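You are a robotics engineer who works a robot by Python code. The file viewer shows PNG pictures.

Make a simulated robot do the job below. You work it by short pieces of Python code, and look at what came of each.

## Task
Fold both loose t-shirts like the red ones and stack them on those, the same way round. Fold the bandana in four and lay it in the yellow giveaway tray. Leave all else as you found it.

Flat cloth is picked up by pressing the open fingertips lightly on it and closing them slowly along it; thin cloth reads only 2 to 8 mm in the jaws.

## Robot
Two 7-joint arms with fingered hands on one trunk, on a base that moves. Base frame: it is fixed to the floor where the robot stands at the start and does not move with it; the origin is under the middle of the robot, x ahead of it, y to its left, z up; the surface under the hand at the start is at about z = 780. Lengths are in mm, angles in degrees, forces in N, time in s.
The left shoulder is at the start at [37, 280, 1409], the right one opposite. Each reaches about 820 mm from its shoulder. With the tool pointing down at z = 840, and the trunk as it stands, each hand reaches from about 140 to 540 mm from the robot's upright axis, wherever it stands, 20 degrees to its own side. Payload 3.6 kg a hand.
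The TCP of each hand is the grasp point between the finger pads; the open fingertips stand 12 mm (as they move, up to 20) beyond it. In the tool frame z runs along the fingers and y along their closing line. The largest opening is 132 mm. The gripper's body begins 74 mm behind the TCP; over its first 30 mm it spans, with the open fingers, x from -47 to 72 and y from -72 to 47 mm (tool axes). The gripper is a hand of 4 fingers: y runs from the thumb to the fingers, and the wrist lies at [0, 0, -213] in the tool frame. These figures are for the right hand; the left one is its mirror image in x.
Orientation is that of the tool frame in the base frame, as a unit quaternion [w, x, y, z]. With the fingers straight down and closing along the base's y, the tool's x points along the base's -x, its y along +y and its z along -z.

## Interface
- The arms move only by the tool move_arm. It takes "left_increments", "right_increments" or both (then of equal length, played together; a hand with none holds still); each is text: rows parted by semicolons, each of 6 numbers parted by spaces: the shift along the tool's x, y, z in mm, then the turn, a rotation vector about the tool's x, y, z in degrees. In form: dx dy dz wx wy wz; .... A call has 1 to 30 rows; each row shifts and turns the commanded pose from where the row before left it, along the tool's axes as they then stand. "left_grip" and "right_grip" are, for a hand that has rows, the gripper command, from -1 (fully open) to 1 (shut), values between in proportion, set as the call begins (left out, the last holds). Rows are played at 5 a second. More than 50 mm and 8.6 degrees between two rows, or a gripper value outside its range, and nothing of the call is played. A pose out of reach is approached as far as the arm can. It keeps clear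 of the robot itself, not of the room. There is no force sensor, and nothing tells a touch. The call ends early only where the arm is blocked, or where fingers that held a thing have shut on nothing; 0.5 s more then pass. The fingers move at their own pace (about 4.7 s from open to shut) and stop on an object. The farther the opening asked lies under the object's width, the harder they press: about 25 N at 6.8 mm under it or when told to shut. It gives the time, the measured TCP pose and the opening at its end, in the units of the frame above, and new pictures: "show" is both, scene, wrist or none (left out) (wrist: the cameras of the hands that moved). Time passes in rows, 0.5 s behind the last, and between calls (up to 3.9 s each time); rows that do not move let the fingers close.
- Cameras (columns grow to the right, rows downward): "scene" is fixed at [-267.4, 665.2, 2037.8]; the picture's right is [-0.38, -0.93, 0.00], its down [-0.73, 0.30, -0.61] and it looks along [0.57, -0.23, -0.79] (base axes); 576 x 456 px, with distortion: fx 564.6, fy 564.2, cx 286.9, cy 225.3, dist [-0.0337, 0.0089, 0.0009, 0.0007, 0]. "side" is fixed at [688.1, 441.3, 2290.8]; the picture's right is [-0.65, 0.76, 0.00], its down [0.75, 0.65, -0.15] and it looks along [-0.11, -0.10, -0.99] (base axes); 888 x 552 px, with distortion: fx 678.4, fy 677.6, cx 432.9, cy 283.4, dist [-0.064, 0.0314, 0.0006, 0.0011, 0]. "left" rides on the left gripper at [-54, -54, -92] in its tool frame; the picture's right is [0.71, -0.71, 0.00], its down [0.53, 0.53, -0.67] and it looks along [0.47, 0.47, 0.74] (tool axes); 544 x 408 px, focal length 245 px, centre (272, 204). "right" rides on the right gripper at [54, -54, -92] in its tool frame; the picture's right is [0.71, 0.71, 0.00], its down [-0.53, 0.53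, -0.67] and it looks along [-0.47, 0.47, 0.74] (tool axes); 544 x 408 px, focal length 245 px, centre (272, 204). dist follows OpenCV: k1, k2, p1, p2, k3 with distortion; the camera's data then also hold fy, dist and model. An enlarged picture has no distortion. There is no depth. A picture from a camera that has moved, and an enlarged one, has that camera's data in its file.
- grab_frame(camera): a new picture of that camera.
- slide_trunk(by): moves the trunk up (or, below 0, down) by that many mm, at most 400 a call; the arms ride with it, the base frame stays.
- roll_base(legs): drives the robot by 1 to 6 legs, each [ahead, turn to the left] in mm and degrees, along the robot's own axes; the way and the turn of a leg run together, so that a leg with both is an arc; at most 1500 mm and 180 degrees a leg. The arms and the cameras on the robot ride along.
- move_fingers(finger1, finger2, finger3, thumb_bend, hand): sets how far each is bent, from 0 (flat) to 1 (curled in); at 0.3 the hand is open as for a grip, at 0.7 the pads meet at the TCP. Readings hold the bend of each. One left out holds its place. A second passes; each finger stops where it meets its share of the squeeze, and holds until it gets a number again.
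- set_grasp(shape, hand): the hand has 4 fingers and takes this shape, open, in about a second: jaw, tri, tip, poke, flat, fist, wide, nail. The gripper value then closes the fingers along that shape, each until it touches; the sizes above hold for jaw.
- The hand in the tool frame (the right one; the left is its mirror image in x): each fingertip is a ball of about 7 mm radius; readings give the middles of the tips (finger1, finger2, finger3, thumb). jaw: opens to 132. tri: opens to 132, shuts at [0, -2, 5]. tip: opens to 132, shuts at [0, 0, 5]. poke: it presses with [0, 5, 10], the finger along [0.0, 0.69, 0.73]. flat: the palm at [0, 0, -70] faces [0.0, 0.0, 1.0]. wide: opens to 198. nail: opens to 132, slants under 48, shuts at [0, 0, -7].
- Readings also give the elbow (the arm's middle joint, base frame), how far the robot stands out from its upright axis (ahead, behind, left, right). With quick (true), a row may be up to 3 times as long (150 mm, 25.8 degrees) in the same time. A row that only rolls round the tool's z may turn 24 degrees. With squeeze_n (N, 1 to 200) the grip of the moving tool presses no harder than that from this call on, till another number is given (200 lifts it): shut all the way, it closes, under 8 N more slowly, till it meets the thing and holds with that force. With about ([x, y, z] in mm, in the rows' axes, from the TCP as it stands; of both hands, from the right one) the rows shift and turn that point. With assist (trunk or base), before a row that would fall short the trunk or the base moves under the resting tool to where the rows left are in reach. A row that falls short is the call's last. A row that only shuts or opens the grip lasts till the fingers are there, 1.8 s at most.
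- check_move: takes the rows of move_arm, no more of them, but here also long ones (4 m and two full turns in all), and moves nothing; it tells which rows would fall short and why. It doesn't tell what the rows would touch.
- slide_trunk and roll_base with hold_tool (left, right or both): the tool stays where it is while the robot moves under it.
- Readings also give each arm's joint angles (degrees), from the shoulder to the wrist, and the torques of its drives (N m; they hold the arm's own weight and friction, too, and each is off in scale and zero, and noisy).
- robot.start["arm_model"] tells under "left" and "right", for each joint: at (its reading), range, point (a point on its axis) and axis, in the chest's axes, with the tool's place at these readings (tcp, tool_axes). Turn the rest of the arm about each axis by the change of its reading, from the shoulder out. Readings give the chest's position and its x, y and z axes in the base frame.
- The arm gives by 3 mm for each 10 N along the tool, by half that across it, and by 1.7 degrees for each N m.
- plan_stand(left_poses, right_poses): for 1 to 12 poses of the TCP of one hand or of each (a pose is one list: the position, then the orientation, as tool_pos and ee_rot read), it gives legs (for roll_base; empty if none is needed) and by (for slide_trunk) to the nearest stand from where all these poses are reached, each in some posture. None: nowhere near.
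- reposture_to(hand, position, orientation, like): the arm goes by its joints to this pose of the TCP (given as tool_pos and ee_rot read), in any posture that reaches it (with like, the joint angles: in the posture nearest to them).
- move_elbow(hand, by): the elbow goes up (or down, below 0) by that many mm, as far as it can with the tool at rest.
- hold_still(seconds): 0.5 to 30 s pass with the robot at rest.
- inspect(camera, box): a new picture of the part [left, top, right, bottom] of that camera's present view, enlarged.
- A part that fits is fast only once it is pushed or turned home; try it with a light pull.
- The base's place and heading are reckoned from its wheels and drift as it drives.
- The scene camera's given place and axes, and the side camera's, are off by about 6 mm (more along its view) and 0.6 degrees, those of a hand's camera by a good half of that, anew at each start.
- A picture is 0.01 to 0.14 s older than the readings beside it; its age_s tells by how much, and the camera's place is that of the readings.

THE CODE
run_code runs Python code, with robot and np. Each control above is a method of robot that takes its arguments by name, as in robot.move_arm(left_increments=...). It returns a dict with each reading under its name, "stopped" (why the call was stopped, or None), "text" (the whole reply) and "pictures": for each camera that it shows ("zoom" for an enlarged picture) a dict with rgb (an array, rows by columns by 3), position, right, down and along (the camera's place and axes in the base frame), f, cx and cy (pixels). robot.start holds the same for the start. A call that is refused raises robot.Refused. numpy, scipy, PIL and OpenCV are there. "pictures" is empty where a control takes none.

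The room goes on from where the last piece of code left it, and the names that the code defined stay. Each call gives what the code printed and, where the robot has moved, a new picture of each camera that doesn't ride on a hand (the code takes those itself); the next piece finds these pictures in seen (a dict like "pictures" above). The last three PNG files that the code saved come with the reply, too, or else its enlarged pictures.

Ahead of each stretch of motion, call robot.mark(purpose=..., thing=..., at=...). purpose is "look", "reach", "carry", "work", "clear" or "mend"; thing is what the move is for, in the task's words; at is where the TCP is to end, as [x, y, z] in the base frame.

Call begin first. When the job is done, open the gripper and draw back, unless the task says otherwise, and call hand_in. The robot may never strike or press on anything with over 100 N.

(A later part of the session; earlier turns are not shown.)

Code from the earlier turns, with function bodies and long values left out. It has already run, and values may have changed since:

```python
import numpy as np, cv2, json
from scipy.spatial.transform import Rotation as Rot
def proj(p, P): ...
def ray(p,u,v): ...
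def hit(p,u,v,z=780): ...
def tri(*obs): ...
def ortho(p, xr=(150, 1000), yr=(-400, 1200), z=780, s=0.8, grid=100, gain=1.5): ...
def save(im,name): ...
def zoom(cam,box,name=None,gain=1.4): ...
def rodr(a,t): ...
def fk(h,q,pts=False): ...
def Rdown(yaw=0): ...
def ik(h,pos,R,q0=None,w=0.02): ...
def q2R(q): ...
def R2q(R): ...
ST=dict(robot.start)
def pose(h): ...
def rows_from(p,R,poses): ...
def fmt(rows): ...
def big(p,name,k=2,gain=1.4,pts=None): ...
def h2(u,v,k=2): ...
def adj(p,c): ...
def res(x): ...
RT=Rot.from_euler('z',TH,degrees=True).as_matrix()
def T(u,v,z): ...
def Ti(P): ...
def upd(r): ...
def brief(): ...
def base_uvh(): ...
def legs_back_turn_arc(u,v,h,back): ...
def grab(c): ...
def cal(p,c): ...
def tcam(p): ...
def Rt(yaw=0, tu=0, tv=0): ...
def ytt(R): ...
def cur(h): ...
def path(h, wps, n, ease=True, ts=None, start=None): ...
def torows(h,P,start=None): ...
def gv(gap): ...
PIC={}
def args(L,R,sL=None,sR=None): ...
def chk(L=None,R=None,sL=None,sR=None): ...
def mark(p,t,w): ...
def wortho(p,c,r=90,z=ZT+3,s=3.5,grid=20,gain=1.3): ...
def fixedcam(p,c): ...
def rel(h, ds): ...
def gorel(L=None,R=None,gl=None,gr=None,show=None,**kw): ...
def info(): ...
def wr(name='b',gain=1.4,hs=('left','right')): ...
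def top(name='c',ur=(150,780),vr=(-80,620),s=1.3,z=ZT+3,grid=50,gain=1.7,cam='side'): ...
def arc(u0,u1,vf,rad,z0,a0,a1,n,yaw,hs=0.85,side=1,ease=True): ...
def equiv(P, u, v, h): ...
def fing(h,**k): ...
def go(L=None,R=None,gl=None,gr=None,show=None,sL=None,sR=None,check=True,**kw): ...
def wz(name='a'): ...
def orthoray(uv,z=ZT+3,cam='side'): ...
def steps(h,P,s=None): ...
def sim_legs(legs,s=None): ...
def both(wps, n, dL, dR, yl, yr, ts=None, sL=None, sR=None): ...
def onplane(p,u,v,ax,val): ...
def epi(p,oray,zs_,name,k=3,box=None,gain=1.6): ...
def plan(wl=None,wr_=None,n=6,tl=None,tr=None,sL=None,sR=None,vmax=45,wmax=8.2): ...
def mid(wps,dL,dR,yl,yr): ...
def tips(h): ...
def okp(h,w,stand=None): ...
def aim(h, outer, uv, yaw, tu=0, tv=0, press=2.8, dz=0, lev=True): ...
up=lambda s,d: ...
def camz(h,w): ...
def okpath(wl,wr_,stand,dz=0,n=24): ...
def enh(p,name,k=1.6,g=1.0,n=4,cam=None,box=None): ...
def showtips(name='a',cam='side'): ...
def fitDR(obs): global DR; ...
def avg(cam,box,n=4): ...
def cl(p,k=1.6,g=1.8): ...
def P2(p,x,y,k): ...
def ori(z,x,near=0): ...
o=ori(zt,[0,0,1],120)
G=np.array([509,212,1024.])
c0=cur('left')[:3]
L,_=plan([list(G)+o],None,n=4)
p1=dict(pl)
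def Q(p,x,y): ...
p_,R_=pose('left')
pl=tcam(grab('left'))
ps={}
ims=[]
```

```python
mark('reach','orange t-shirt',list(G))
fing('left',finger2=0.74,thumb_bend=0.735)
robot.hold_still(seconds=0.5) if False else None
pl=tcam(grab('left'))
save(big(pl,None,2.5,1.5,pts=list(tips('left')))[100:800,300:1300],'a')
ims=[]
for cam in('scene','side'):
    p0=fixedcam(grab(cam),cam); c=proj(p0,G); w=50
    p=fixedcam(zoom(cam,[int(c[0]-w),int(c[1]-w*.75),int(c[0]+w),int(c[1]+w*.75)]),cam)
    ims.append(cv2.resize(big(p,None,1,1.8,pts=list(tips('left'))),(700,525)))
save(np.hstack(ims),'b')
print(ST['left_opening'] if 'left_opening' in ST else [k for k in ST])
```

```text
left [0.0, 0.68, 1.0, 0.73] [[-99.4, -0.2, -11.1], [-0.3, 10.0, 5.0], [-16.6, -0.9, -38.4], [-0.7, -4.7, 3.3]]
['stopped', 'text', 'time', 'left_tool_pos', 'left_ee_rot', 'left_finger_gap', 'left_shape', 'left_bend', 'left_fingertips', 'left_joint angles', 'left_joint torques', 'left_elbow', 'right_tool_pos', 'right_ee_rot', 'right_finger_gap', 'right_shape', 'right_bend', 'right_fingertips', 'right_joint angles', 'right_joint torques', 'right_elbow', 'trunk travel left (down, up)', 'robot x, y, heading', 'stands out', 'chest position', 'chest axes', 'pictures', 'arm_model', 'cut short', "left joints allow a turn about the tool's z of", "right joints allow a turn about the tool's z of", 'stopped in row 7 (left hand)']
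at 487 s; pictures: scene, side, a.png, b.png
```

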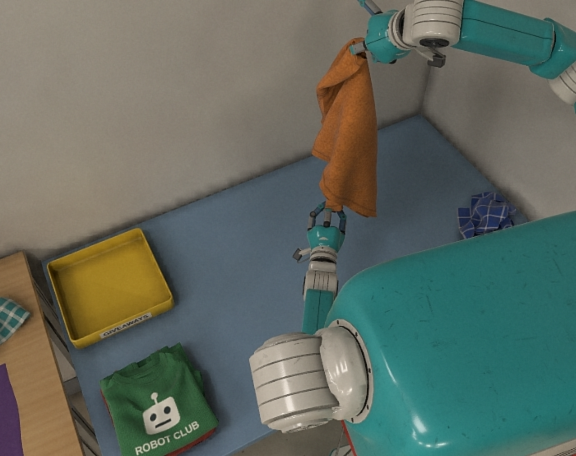

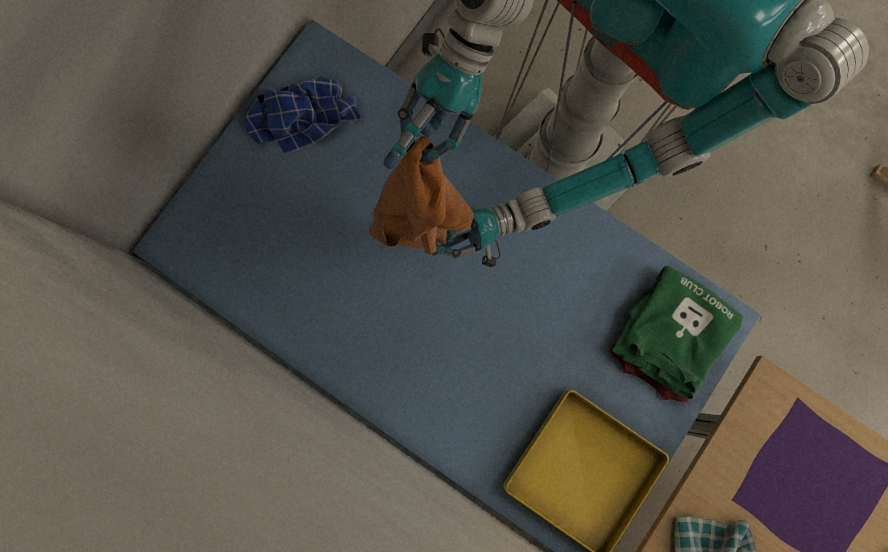

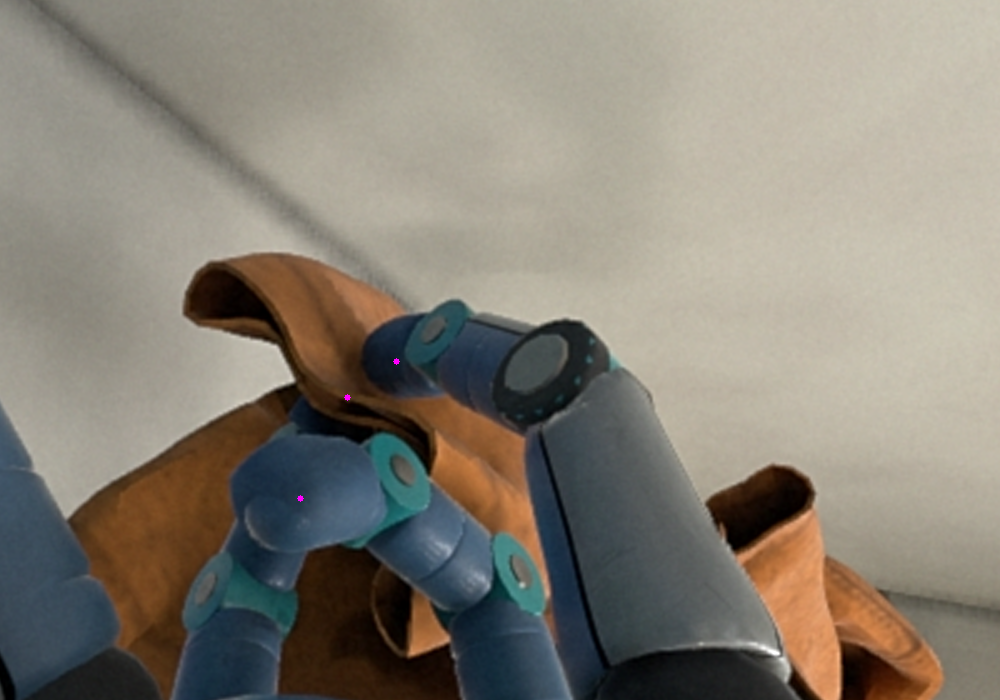

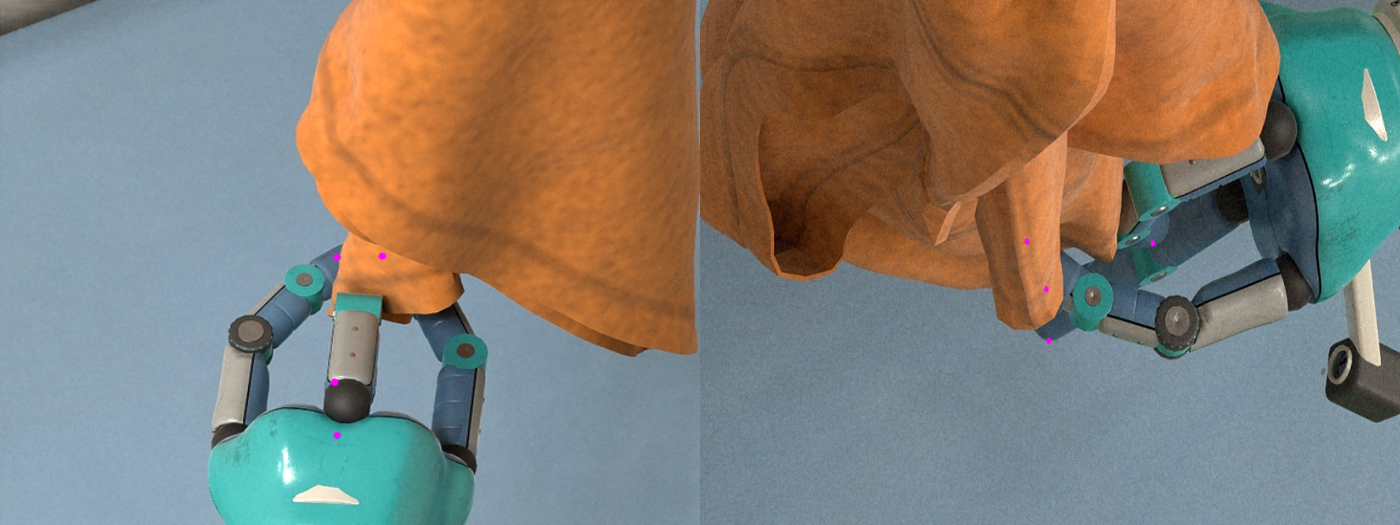

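```python
print(ST["left joints allow a turn about the tool's z of"],ST["right joints allow a turn about the tool's z of"],ST['left_joint angles'],ST['right_joint angles'])
print([ (j['range']) for j in robot.start['arm_model']['left']['joints']] if 'joints' in robot.start['arm_model']['left'] else robot.start['arm_model']['left'])
def liftq(Rs):
    q0=None
    for R in Rs:
        q=Rot.from_matrix(R).as_quat()
        if q0 is None: 
            if q[3]<0:q=-q
        elif q@q0<0: q=-q
        q0=q
    return q0
def relang(o0,o1,nat):
    # tool path o0->o1 (linear in params), sleeve path = list of rotvecs applied in turn
    Rs=[]; R0=RT.T@Rt(*o0)
    for t in np.linspace(0,1,30):
        oo=np.array(o0)+(np.array(o1)-np.array(o0))*t; Rs.append((RT.T@Rt(*oo))@R0.T)
    Rl=Rs[-1]; N=np.eye(3)
    for rv in nat:
        for t in np.linspace(0,1,15): Rs.append((Rot.from_rotvec(np.radians(rv)*t).as_matrix()@N).T@Rl)
        N=Rot.from_rotvec(np.radians(rv)).as_matrix()@N
    q=liftq(Rs); return round(float(np.degrees(2*np.arccos(np.clip(q[3],-1,1)))))
hang=[np.array([0,0,90.]),np.array([90.,0,0])]
oL=cur('left')[3:]; oR=cur('right')[3:]
for nm,nat in(('hang',hang),('away',hang+[np.array([0,90.,0])]),('toward',hang+[np.array([0,-90.,0])])):
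    print(nm)
    print(' L',[(y,relang(oL,[y,30,-40],nat)) for y in range(-90,271,45)])
    print(' R',[(y,relang(oR,[y,30,40],nat)) for y in range(-135,181,45)])
```

```text
[10.0, -300.0] [220.0, -160.0] [13.9, -7.7, -17.1, 61.0, -5.2, 21.2, -87.8] [97.8, 30.9, -53.2, 91.4, 57.2, -92.1, -26.3]
{'at': [56.68, 43.8, -64.46, 88.55, -109.82, 82.92, -36.7], 'range': [[-66.0, 170.0], [-23.0, 147.0], [-147.0, 147.0], [2.0, 144.0], [-164.0, 164.0], [-115.0, 115.0], [-172.0, 172.0]], 'point': [[18.7, 214.6, 1.5], [35.5, 279.9, 10.2], [105.5, 333.5, -21.3], [285.5, 435.1, -97.8], [361.5, 378.9, -118.0], [477.7, 222.9, -140.4], [478.2, 222.6, -195.4]], 'axis': [[0.0003, -0.9553, -0.2955], [0.5486, -0.247, 0.7988], [-0.7474, -0.5731, 0.3361], [-0.3334, -0.114, -0.9359], [-0.5934, 0.7967, 0.1143], [0.8023, 0.597, 0.0038], [-0.0084, 0.005, 1.0]], 'slides': [False, False, False, False, False, False, False], 'tcp': [479.5, 221.8, -353.3], 'tool_axes': [[-1.0, 0.0008, -0.0084], [0.0009, 1.0, -0.005], [0.0084, -0.005, -1.0]]}
hang
 L [(-90, 137), (-45, 114), (0, 102), (45, 103), (90, 117), (135, 140), (180, 167), (225, 196), (270, 223)]
 R [(-135, 183), (-90, 153), (-45, 125), (0, 103), (45, 94), (90, 100), (135, 120), (180, 147)]
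away
 L [(-90, 161), (-45, 118), (0, 77), (45, 43), (90, 40), (135, 73), (180, 114), (225, 156), (270, 199)]
 R [(-135, 101), (-90, 63), (-45, 41), (0, 58), (45, 94), (90, 134), (135, 176), (180, 218)]
toward
 L [(-90, 138), (-45, 151), (0, 167), (45, 185), (90, 203), (135, 217), (180, 226), (225, 228), (270, 222)]
 R [(-135, 265), (-90, 242), (-45, 212), (0, 180), (45, 147), (90, 118), (135, 95), (180, 86)]
at 487 s; pictures: none, as the robot has not moved
```

```python
print(base_uvh())
wl=[[500,330,1080,110,65,-50],[450,450,1210,65,50,-40],[400,495,1335,30,40,-30]]
wr_=[[470,130,1430,0,46,8],[430,75,1385,0,43,18],[380,45,1335,0,40,28]]
L,R=plan(wl,wr_,n=14)
print(len(L),[round(float(np.linalg.norm(np.array(a[:3])-np.array(b[:3])))) for a,b in zip(L,R)], np.linalg.norm(cur('left')[:3]-cur('right')[:3]))
print(chk(L,R))
```

```text
[-49.78 293.4  -11.89]
20 [425, 421, 417, 413, 409, 406, 404, 403, 403, 405, 409, 413, 417, 422, 427, 433, 438, 443, 447, 450] 428.34786097283126
True
at 487 s; pictures: scene, side
```

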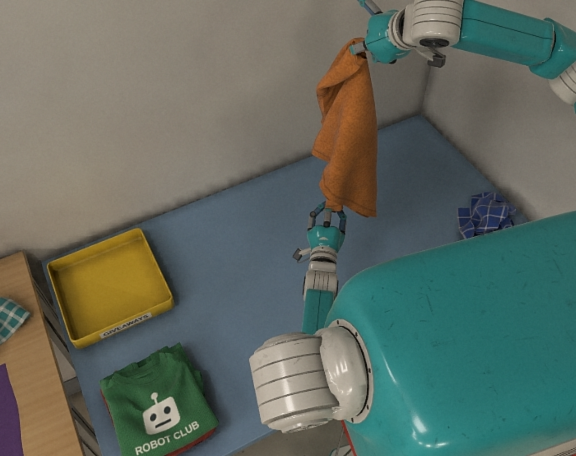

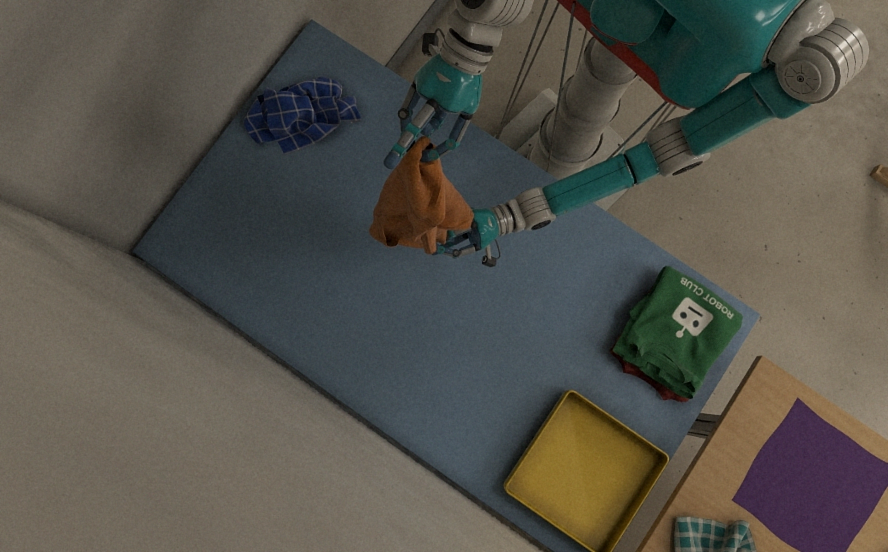

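```python
wl[-1]=[400,490,1335,30,40,-30]; wr_[-1]=[380,50,1335,0,40,28]
L,R=plan(wl,wr_,n=14)
mark('work','orange t-shirt',wl[-1][:3])
r=go(L,R,show='wrist')
print(cur('left').round(0),cur('right').round(0),ST['left_bend'],ST['right_bend'])
wr('b',1.3)
```

```text
[ 400.  491. 1334.   30.   40.  -30.] [ 379.   50. 1335.    0.   40.   28.] [0.0, 0.68, 1.0, 0.71] [1.0, 0.68, 0.01, 0.7]
at 491 s; pictures: scene, side, b.png
```

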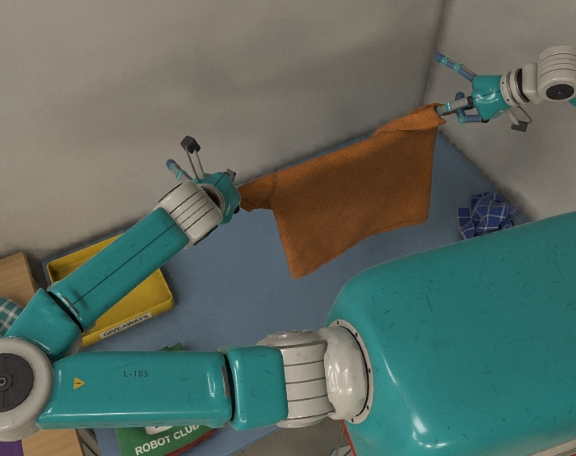

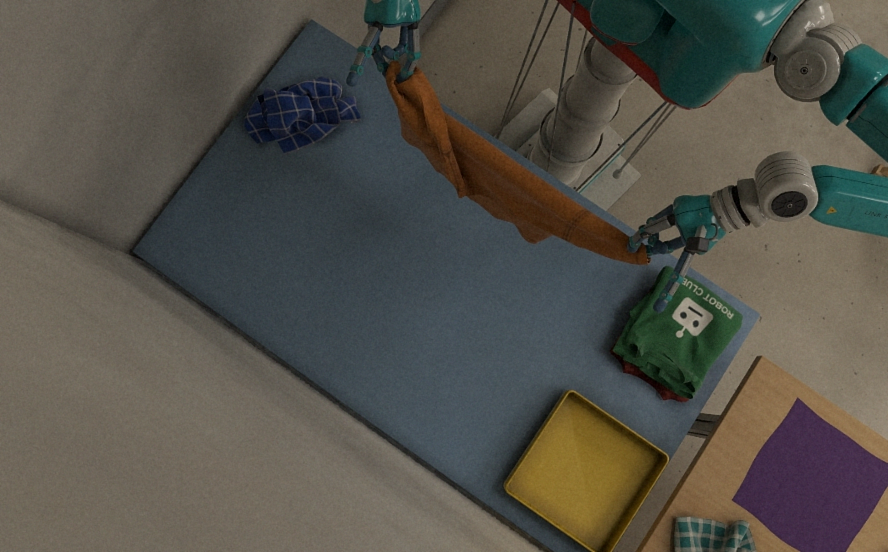

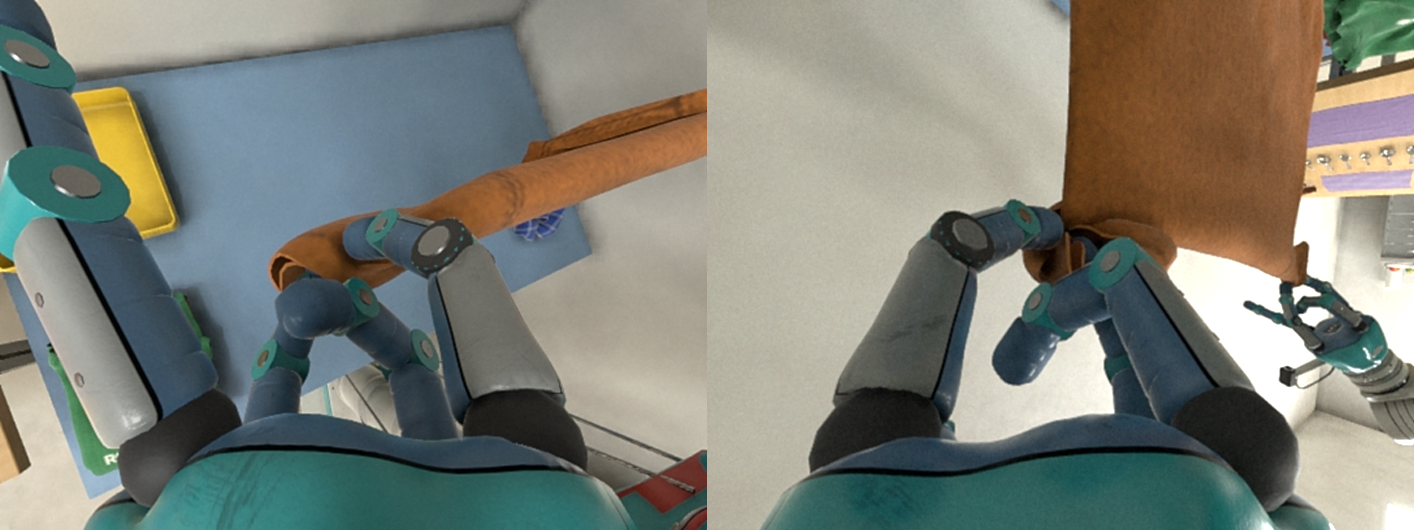

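```python
a=avg('scene',[220,85,470,290]); save(cl(a,1.9,1.5),'a')
b=avg('side',[370,50,670,290]); save(cl(b,1.5,1.9),'b')
print(a['rgb'].shape,b['rgb'].shape)
```

```text
(454, 576, 3) (549, 888, 3)
at 493 s; pictures: a.png, b.png
```

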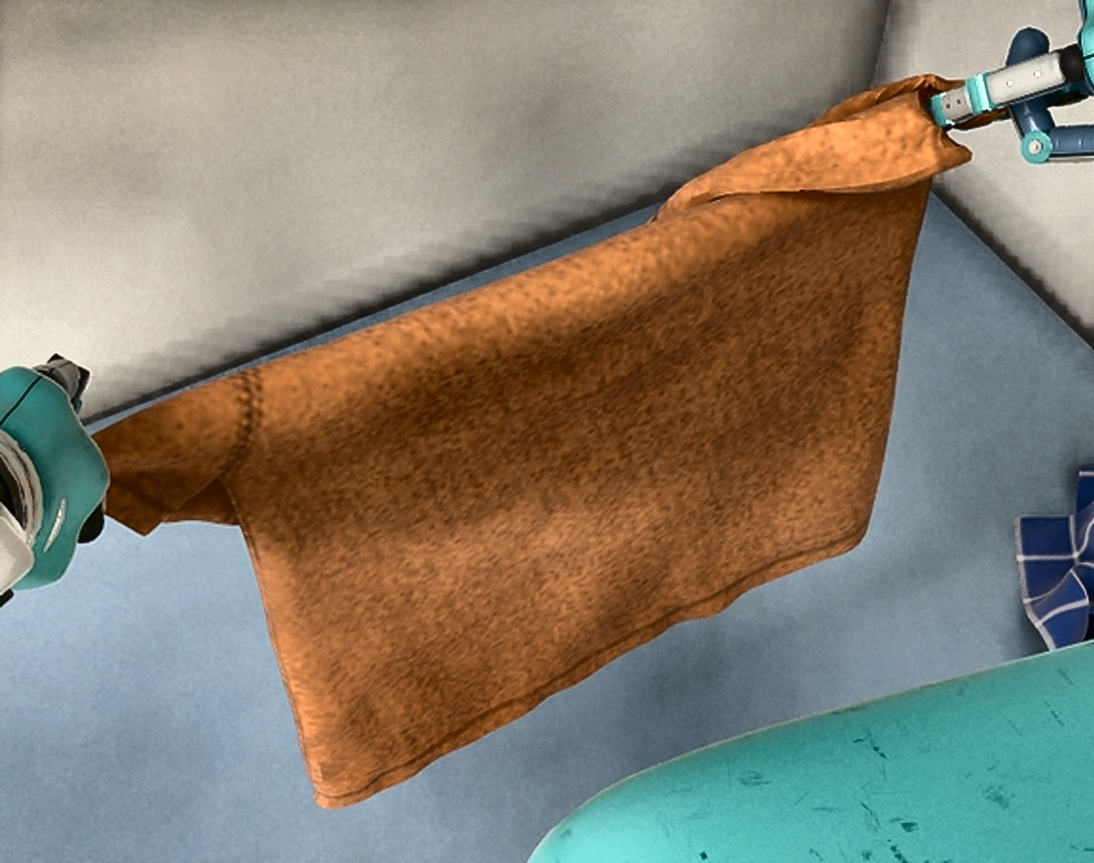

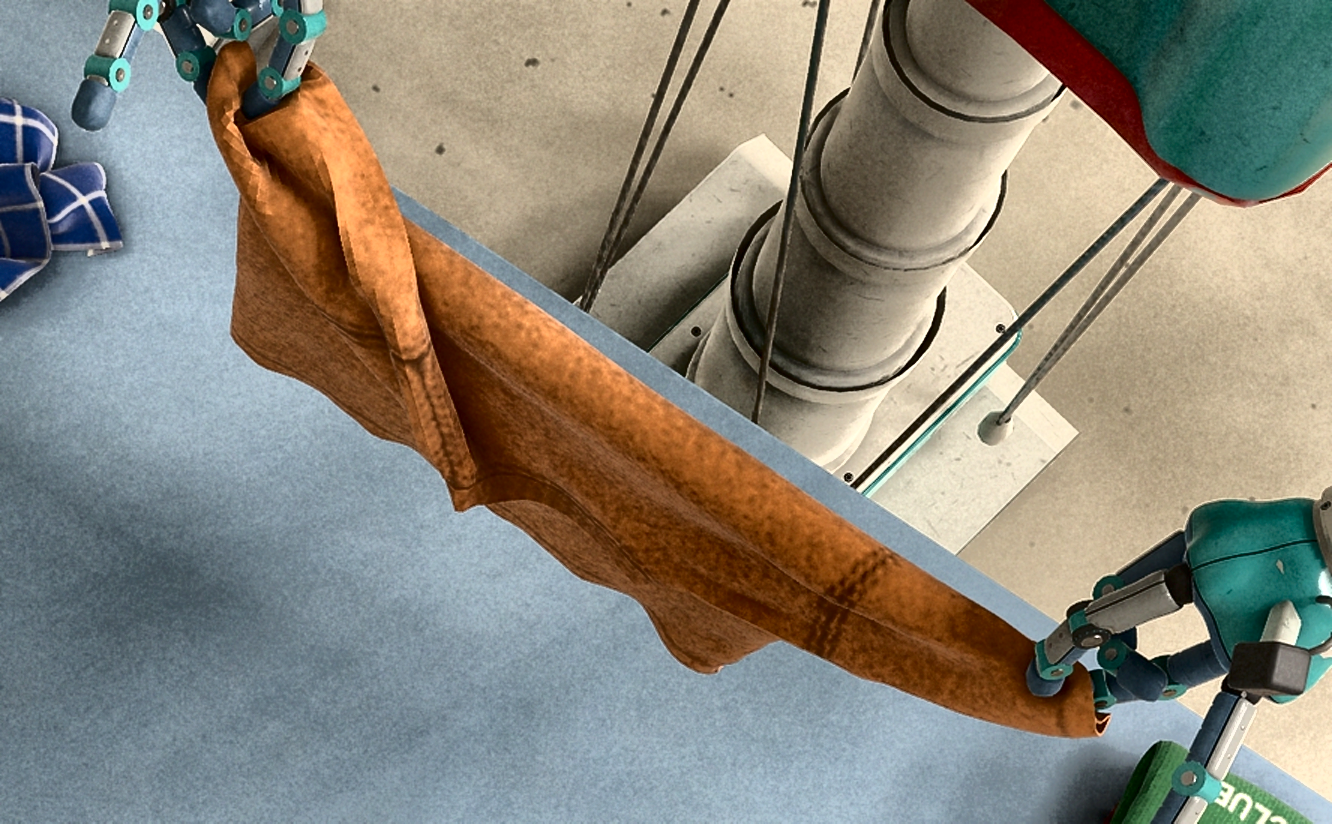

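```python
b=avg('side',[420,130,570,250]); save(cl(b,1.4,2.2),'b')
print(robot.start['pictures'].keys())
s=robot.start['pictures']
im=np.hstack([cv2.resize(s['scene']['rgb'],(697,552)),s['side']['rgb']])
save(np.clip(im*1.5,0,255).astype(np.uint8),'a')
c=avg('left',[380,40,544,150]); save(cl(c,1.6,1.4),'c')
```

```text
dict_keys(['scene', 'right', 'left', 'side'])
at 493 s; pictures: b.png, a.png, c.png
```

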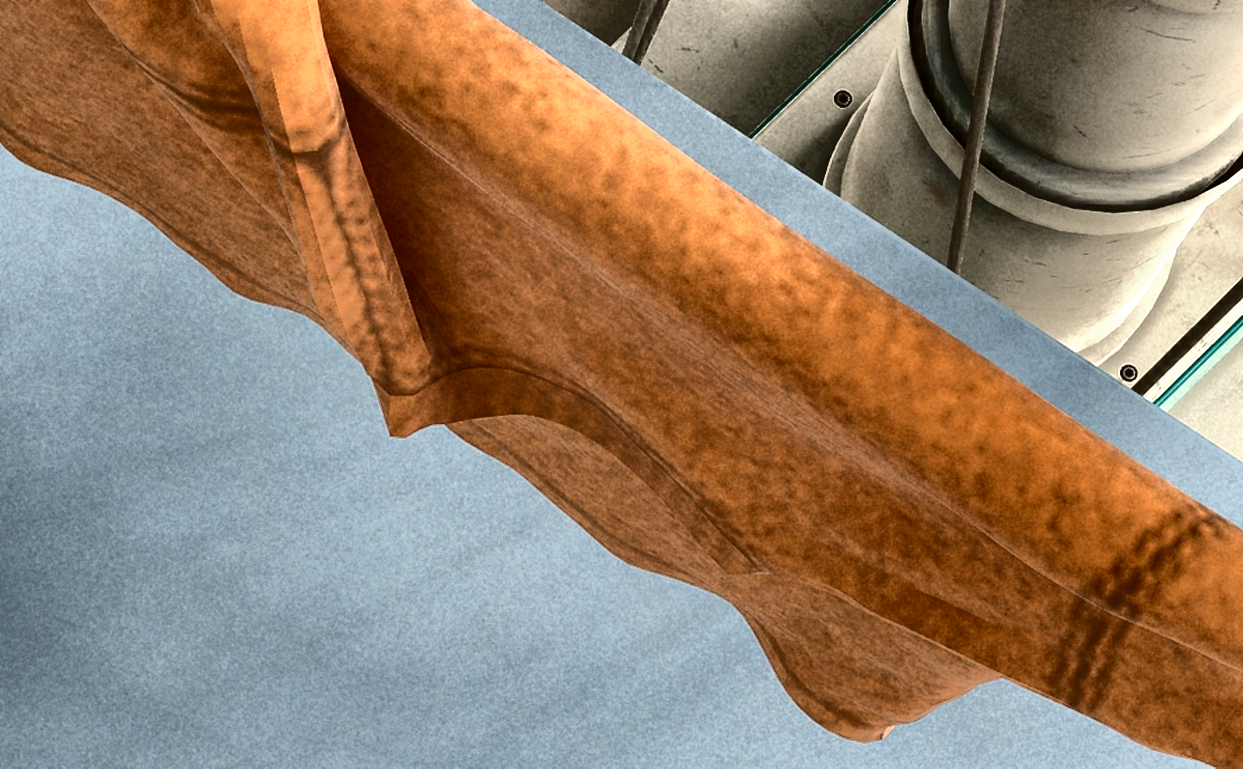

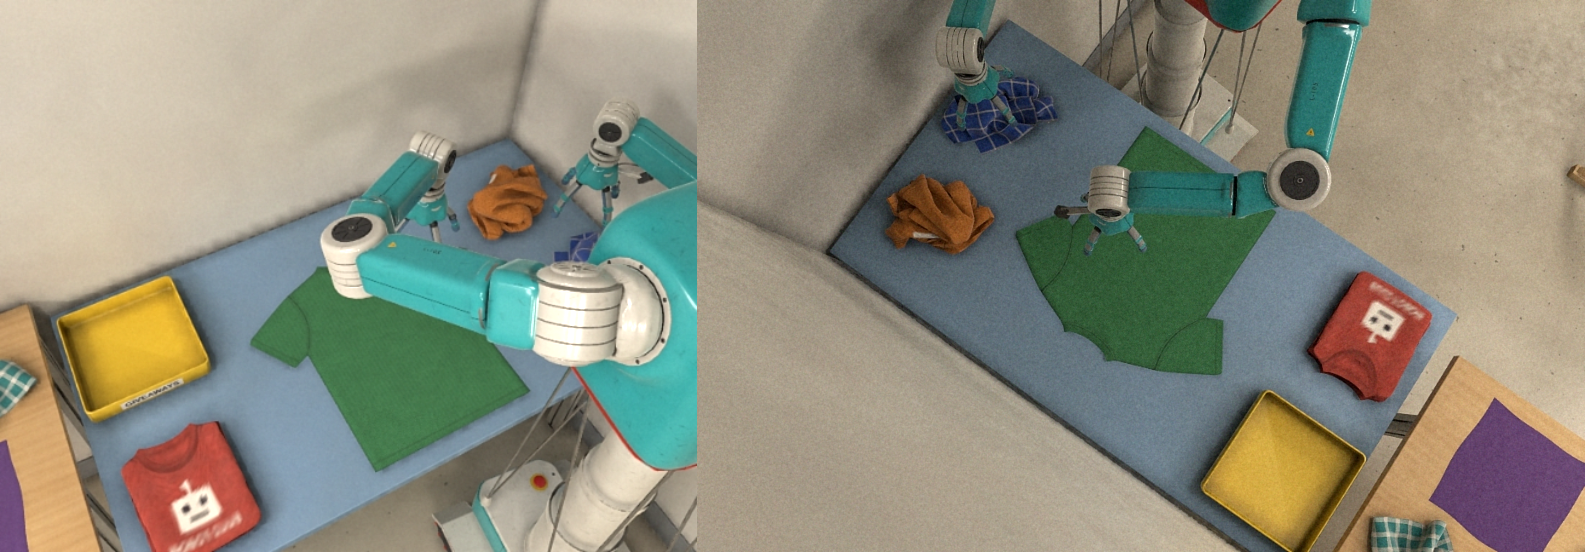

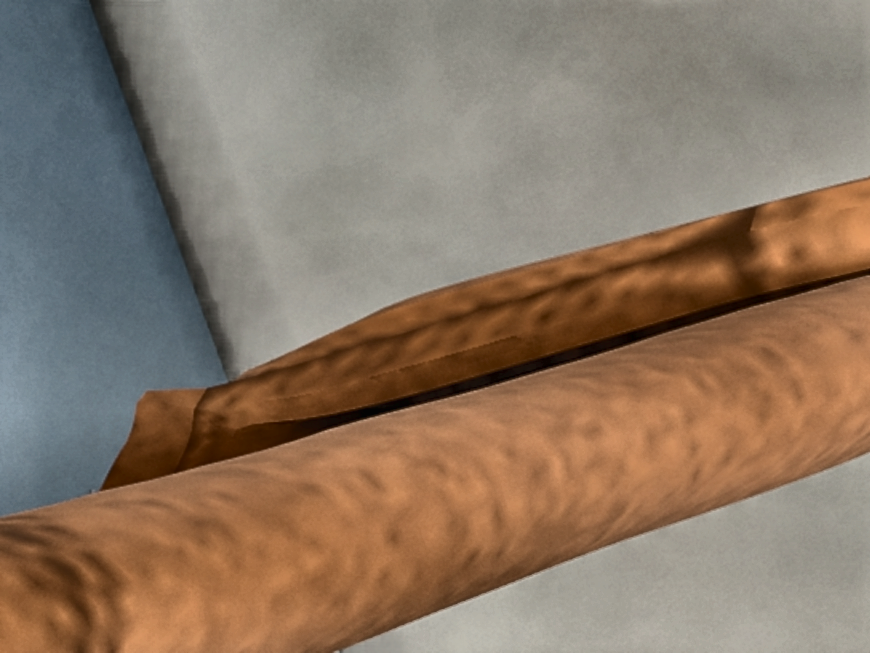

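```python
a=avg('scene',[220,85,470,290]); b=avg('side',[370,50,670,290])
for nm,pa,pb in(('hemL',(322,803),(712,670)),('hemR',(862,540),(232,335)),('L armpit',(222,478),None),('Lseam top',(245,372),(880,552))):
    if pb: print(nm,*[np.round(x,0) for x in tri(P2(a,*pa,1.9),P2(b,*pb,1.5))])
import inspect as _i
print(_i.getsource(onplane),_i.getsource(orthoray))
for nm,(x,y) in (('neck R',(462,510)),('neck L',(660,585)),('shoulder L',(820,655)),('shoulder R',(408,358))):
    q=P2(b,x,y,1.5); print(nm,[hit(*q,z).round(0).tolist() for z in(1180,1220,1260)])
```

```text
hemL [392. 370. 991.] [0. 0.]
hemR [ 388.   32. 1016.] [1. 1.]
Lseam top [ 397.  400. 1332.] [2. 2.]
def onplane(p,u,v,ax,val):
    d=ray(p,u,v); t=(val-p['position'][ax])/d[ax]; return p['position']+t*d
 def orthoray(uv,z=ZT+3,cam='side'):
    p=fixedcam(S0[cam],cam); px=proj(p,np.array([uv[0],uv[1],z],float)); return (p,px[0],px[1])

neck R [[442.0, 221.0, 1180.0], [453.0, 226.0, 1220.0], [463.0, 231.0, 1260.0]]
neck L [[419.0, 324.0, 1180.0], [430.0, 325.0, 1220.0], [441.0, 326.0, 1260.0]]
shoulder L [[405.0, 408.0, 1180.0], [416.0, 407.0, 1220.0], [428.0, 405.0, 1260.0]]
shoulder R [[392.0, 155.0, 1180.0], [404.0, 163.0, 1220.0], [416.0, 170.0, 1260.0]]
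at 493 s; pictures: 945_zoom.png, 946_zoom.png, 947_zoom.png
```

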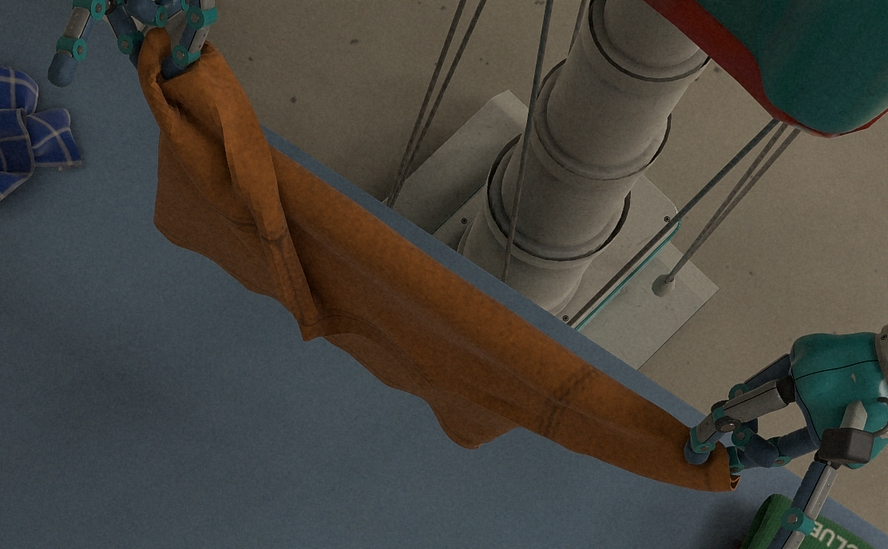

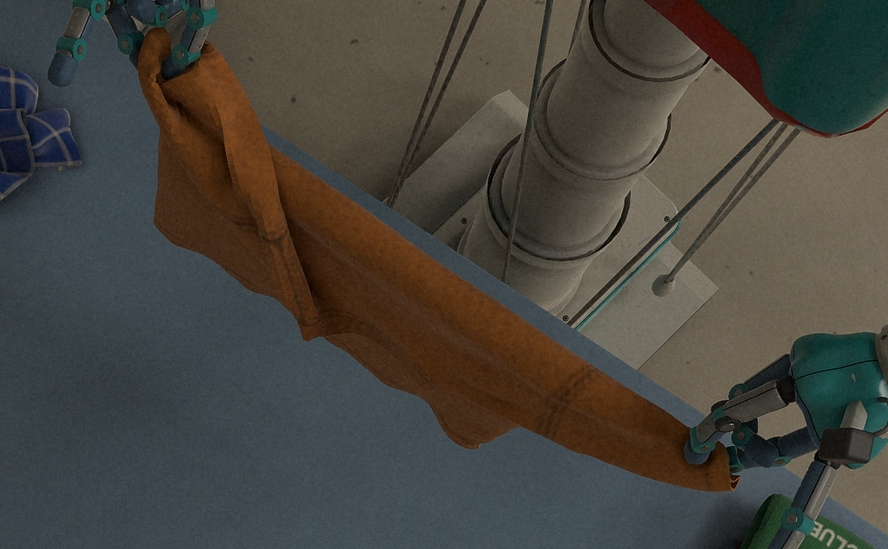

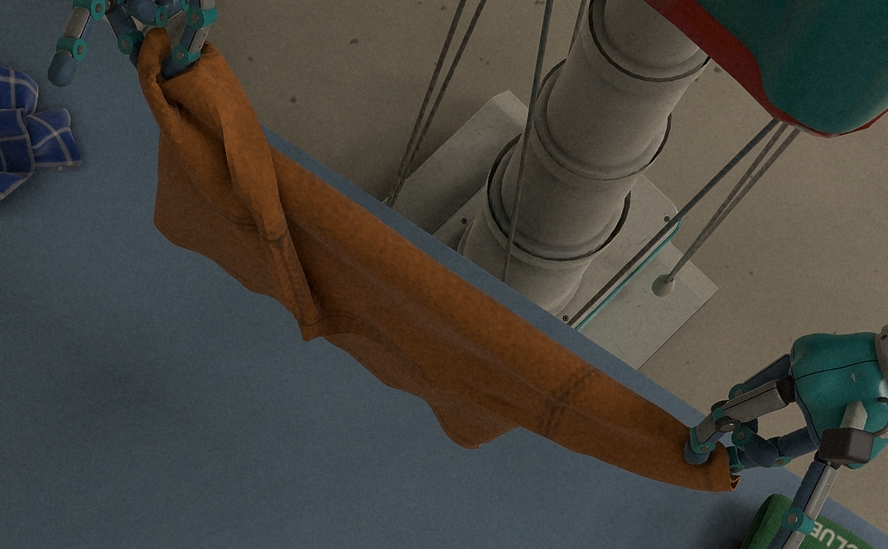

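```python
for nm,(x,y) in (('L armpit',(222,478)),('R edge top',(930,180)),('R edge mid',(900,340)),('L edge mid',(270,630))):
    print(nm,onplane(*P2(a,x,y,1.9),0,385).round(0))
a2=avg('scene',[370,85,470,165]); b2=avg('side',[365,45,485,165]); c2=avg('right',[215,130,395,260])
save(cl(a2,1.5,1.5),'a'); save(cl(b2,1.5,2.0),'b'); save(cl(c2,1.6,1.6),'c')
```

```text
L armpit [ 385.  421. 1289.]
R edge top [ 385.   56. 1295.]
R edge mid [ 385.   48. 1186.]
L edge mid [ 385.  401. 1170.]
at 493 s; pictures: a.png, b.png, c.png
```

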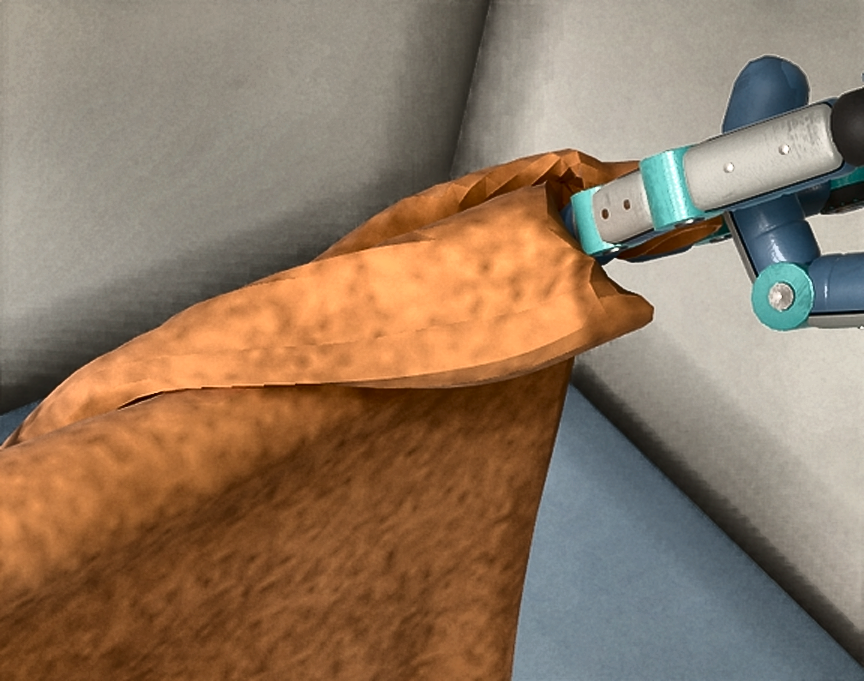

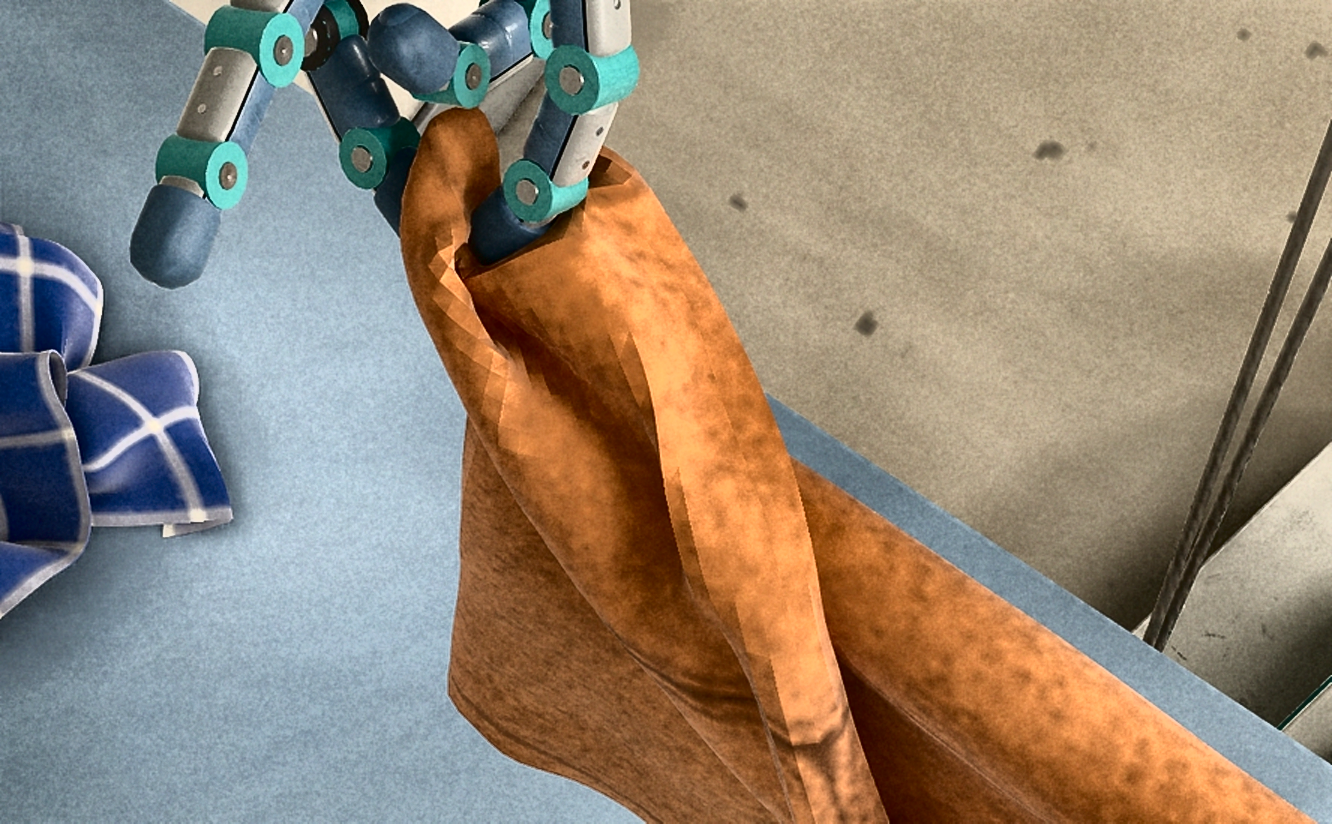

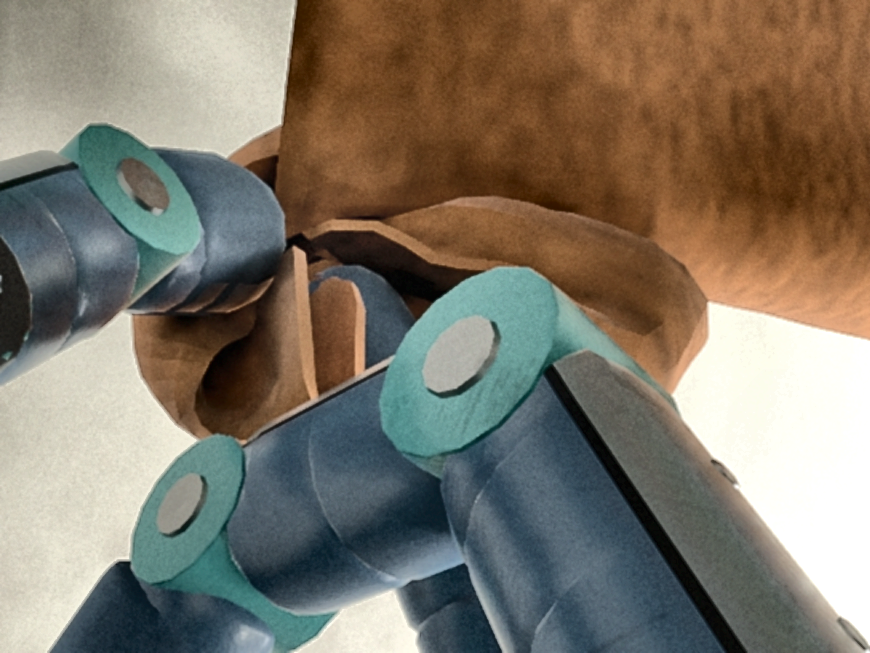

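```python
print(ST['trunk travel left (down, up)'],ST['chest position'],ST['stands out'])
print(sim_legs([[72,11.9]]))
```

```text
[-668.0, 8.0] [-75.0, 286.7, 1390.2] [550.0, 260.0, 650.0, 580.0]
[ 21.81 285.96   0.01]
at 493 s; pictures: none, as the robot has not moved
```

```python
def LR(W,dv=221,du=14,yl=None,yr=None):
    return [[w[0]+du,w[1]+dv,w[2],w[5],w[3],-w[4]] for w in W],[[w[0]-du,w[1]-dv,w[2],w[6],w[3],w[4]] for w in W]
W1=[[400,280,1220,40,26,32,-5],[445,295,1100,38,24,36,-12],[540,308,1020,38,22,40,-20],[650,315,965,42,20,42,-27],[735,315,940,47,18,45,-30]]
W2=[[715,315,893,42,18,45,-30],[668,315,838,34,18,45,-30],[622,315,806,27,18,45,-30]]
wl,wr_=LR(W1+W2)
st=(22,286,0)
print(okpath([list(cur('left'))],[list(cur('right'))],st,0,n=6), okpath([list(cur('left'))],[list(cur('right'))],st,-320,n=12))
print(okpath(wl,wr_,st,-320,n=30))
print(camz('left',wl[-1]),camz('right',wr_[-1]),ST['right_elbow'],Ti(ST['right_elbow']),Ti(ST['left_elbow']))
```

```text
left  row 3, 4, 6 (row 3: joint 4 at its end (1 is at the shoulder); short by 19.0 mm and 2.0 degrees; another post | right row 5, 6 (row 5: joint 4 at its end (1 is at the shoulder); short by 23.0 mm and 2.0 degrees; the last pose i ok
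left  row 19, 20, 21 (row 19: joint 7 at its end (1 is at the shoulder); short by 3.0 mm and 0.0 degrees; another p
918.0 845.0 [116.0, -244.9, 1357.1] [  92.06 -254.87 1357.1 ] [ 138.66  848.53 1474.7 ]
at 493 s; pictures: scene, side
```

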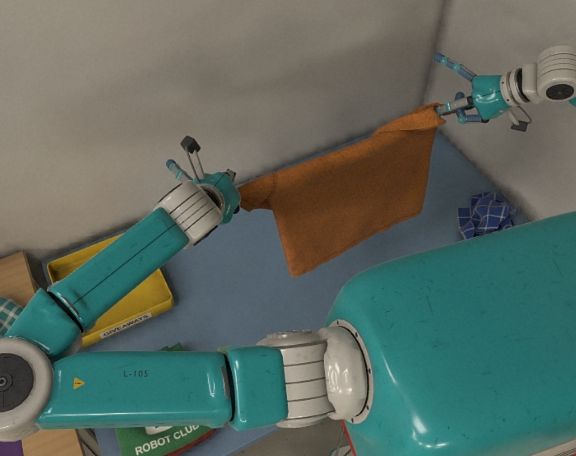

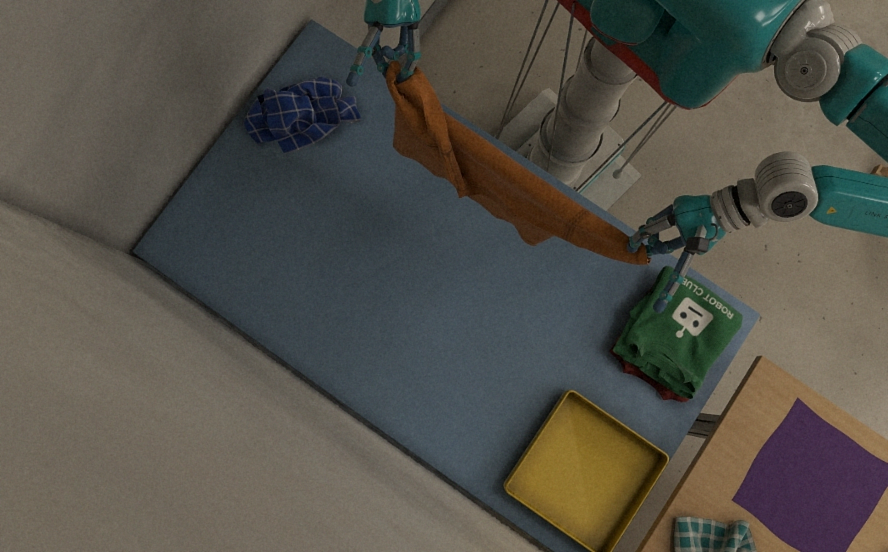

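```python
W1=[[400,280,1220,40,26,30,-5],[445,295,1100,38,24,28,-12],[540,308,1020,38,22,26,-20],[650,315,965,42,20,24,-27],[735,315,940,47,18,22,-30]]
W2=[[715,315,893,42,18,22,-30],[668,315,838,34,18,22,-30],[622,315,806,27,18,22,-30]]
wl,wr_=LR(W1+W2)
print(okpath(wl,wr_,st,-320,n=30))
print(okpath([list(cur('left'))],[list(cur('right'))],tuple(base_uvh()),-320,n=12))
mark('work','orange t-shirt',list(cur('left')[:3]))
r=upd(robot.slide_trunk(by=-320,hold_tool='both')); print(r['stopped'],ST['chest position'],ST['stands out'],cur('left').round(0),cur('right').round(0),Ti(ST['right_elbow']).round(0))
```

```text
left  row 13, 14, 15, 16, 18 (row 13: joint 7 at its end (1 is at the shoulder); short by 29.0 mm and 1.0 degrees; 
ok
None [-61.5, 285.5, 1071.5] [550.0, 260.0, 580.0, 490.0] [ 400.  492. 1334.   30.   40.  -30.] [ 380.   50. 1336.    0.   40.   28.] [ 159. -173. 1235.]
at 499 s; pictures: scene, side
```

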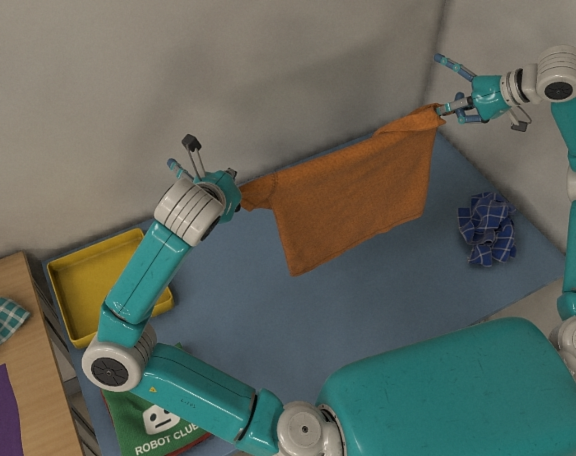

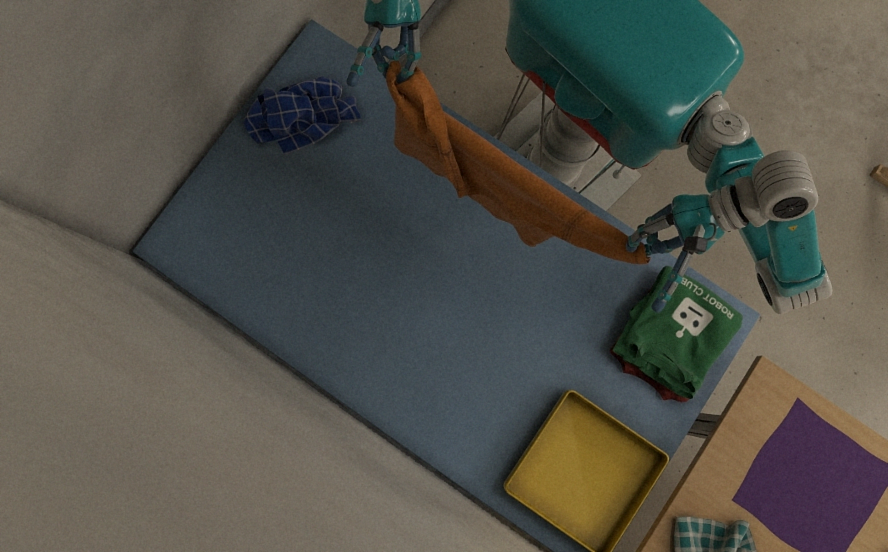

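```python
print(ST['left_joint angles'],ST['right_joint angles'],ST["left joints allow a turn about the tool's z of"])
for ye in (60,45,22,0,-20,-40):
    W=[list(w) for w in W1+W2]
    for i,w in enumerate(W): w[5]=30+(ye-30)*min(1,(i+1)/4)
    wl,wr_=LR(W); print(ye,okpath(wl,wr_,st,0,n=30))
```

```text
[105.2, 77.6, -23.9, 99.6, 100.9, -105.1, -170.4] [108.7, 54.8, -28.2, 83.5, 96.0, -98.9, -37.5] [10.0, -340.0]
60 ok
45 left  row 20, 21 (row 20: joint 7 at its end (1 is at the shoulder); short by 10.0 mm and 0.0 degrees; another post
22 left  row 11, 12, 13, 14, 15, 16 (row 11: joint 7 at its end (1 is at the shoulder); short by 12.0 mm and 1.0 degre
0 left  row 9, 10, 11, 12, 13, 14, 15, 16, 17, 18, 19, 20, 21, 28, 29, 30 (row 9: joint 7 at its end (1 is at the sho
-20 left  row 6, 7, 8, 9, 10, 11, 12, 13, 14, 15, 16, 17, 18, 19, 20, 21 (row 6: joint 6, 7 at its end (1 is at the sho
-40 left  row 5, 6, 7, 8, 9, 10, 11, 12, 13, 14, 15, 16, 17, 18, 19, 20, 21 (row 5: joint 6, 7 at its end (1 is at the
at 499 s; pictures: scene, side
```

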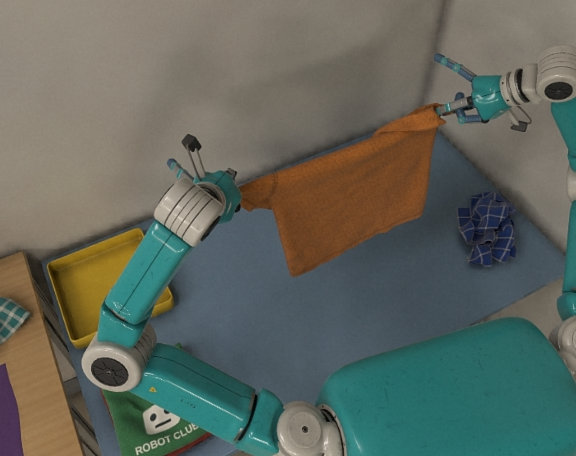

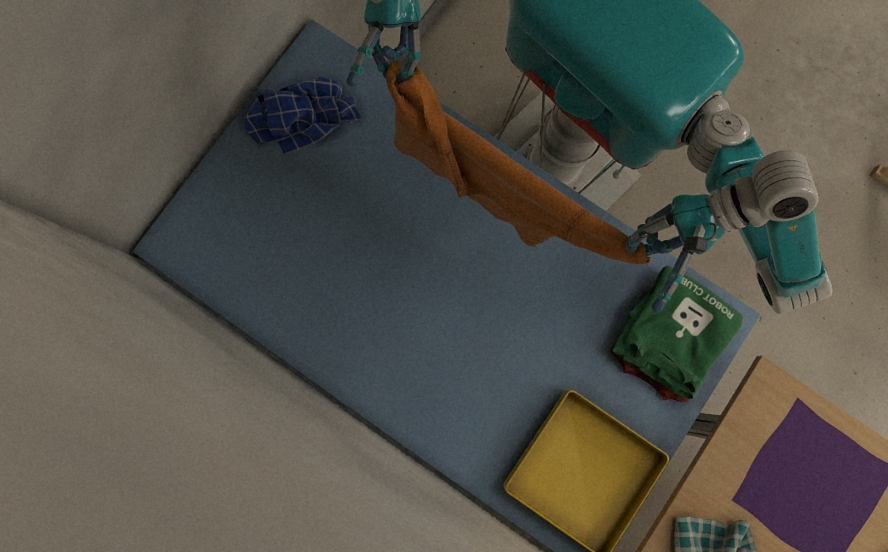

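```python
for ut,tu_ in ((735,55),(735,62),(710,52),(710,58)):
    W1=[[400,280,1220,40,26,42,-5],[440,295,1100,40,24,52,-12],[530,308,1020,43,22,62,-20],[ut-85,315,965,tu_-5,20,70,-27],[ut,315,940,tu_,18,75,-30]]
    W2=[[ut-20,315,893,tu_-4,18,75,-35],[ut-67,315,838,tu_-10,18,75,-42],[ut-113,315,806,tu_-17,16,75,-48]]
    wl,wr_=LR(W1+W2); print(ut,tu_,okpath(wl,wr_,tuple(base_uvh()),0,n=30),camz('left',wl[-1]),camz('right',wr_[-1]))
```

```text
735 55 ok 906.0 830.0
735 62 ok 905.0 816.0
710 52 ok 906.0 836.0
710 58 ok 905.0 824.0
at 499 s; pictures: scene, side
```

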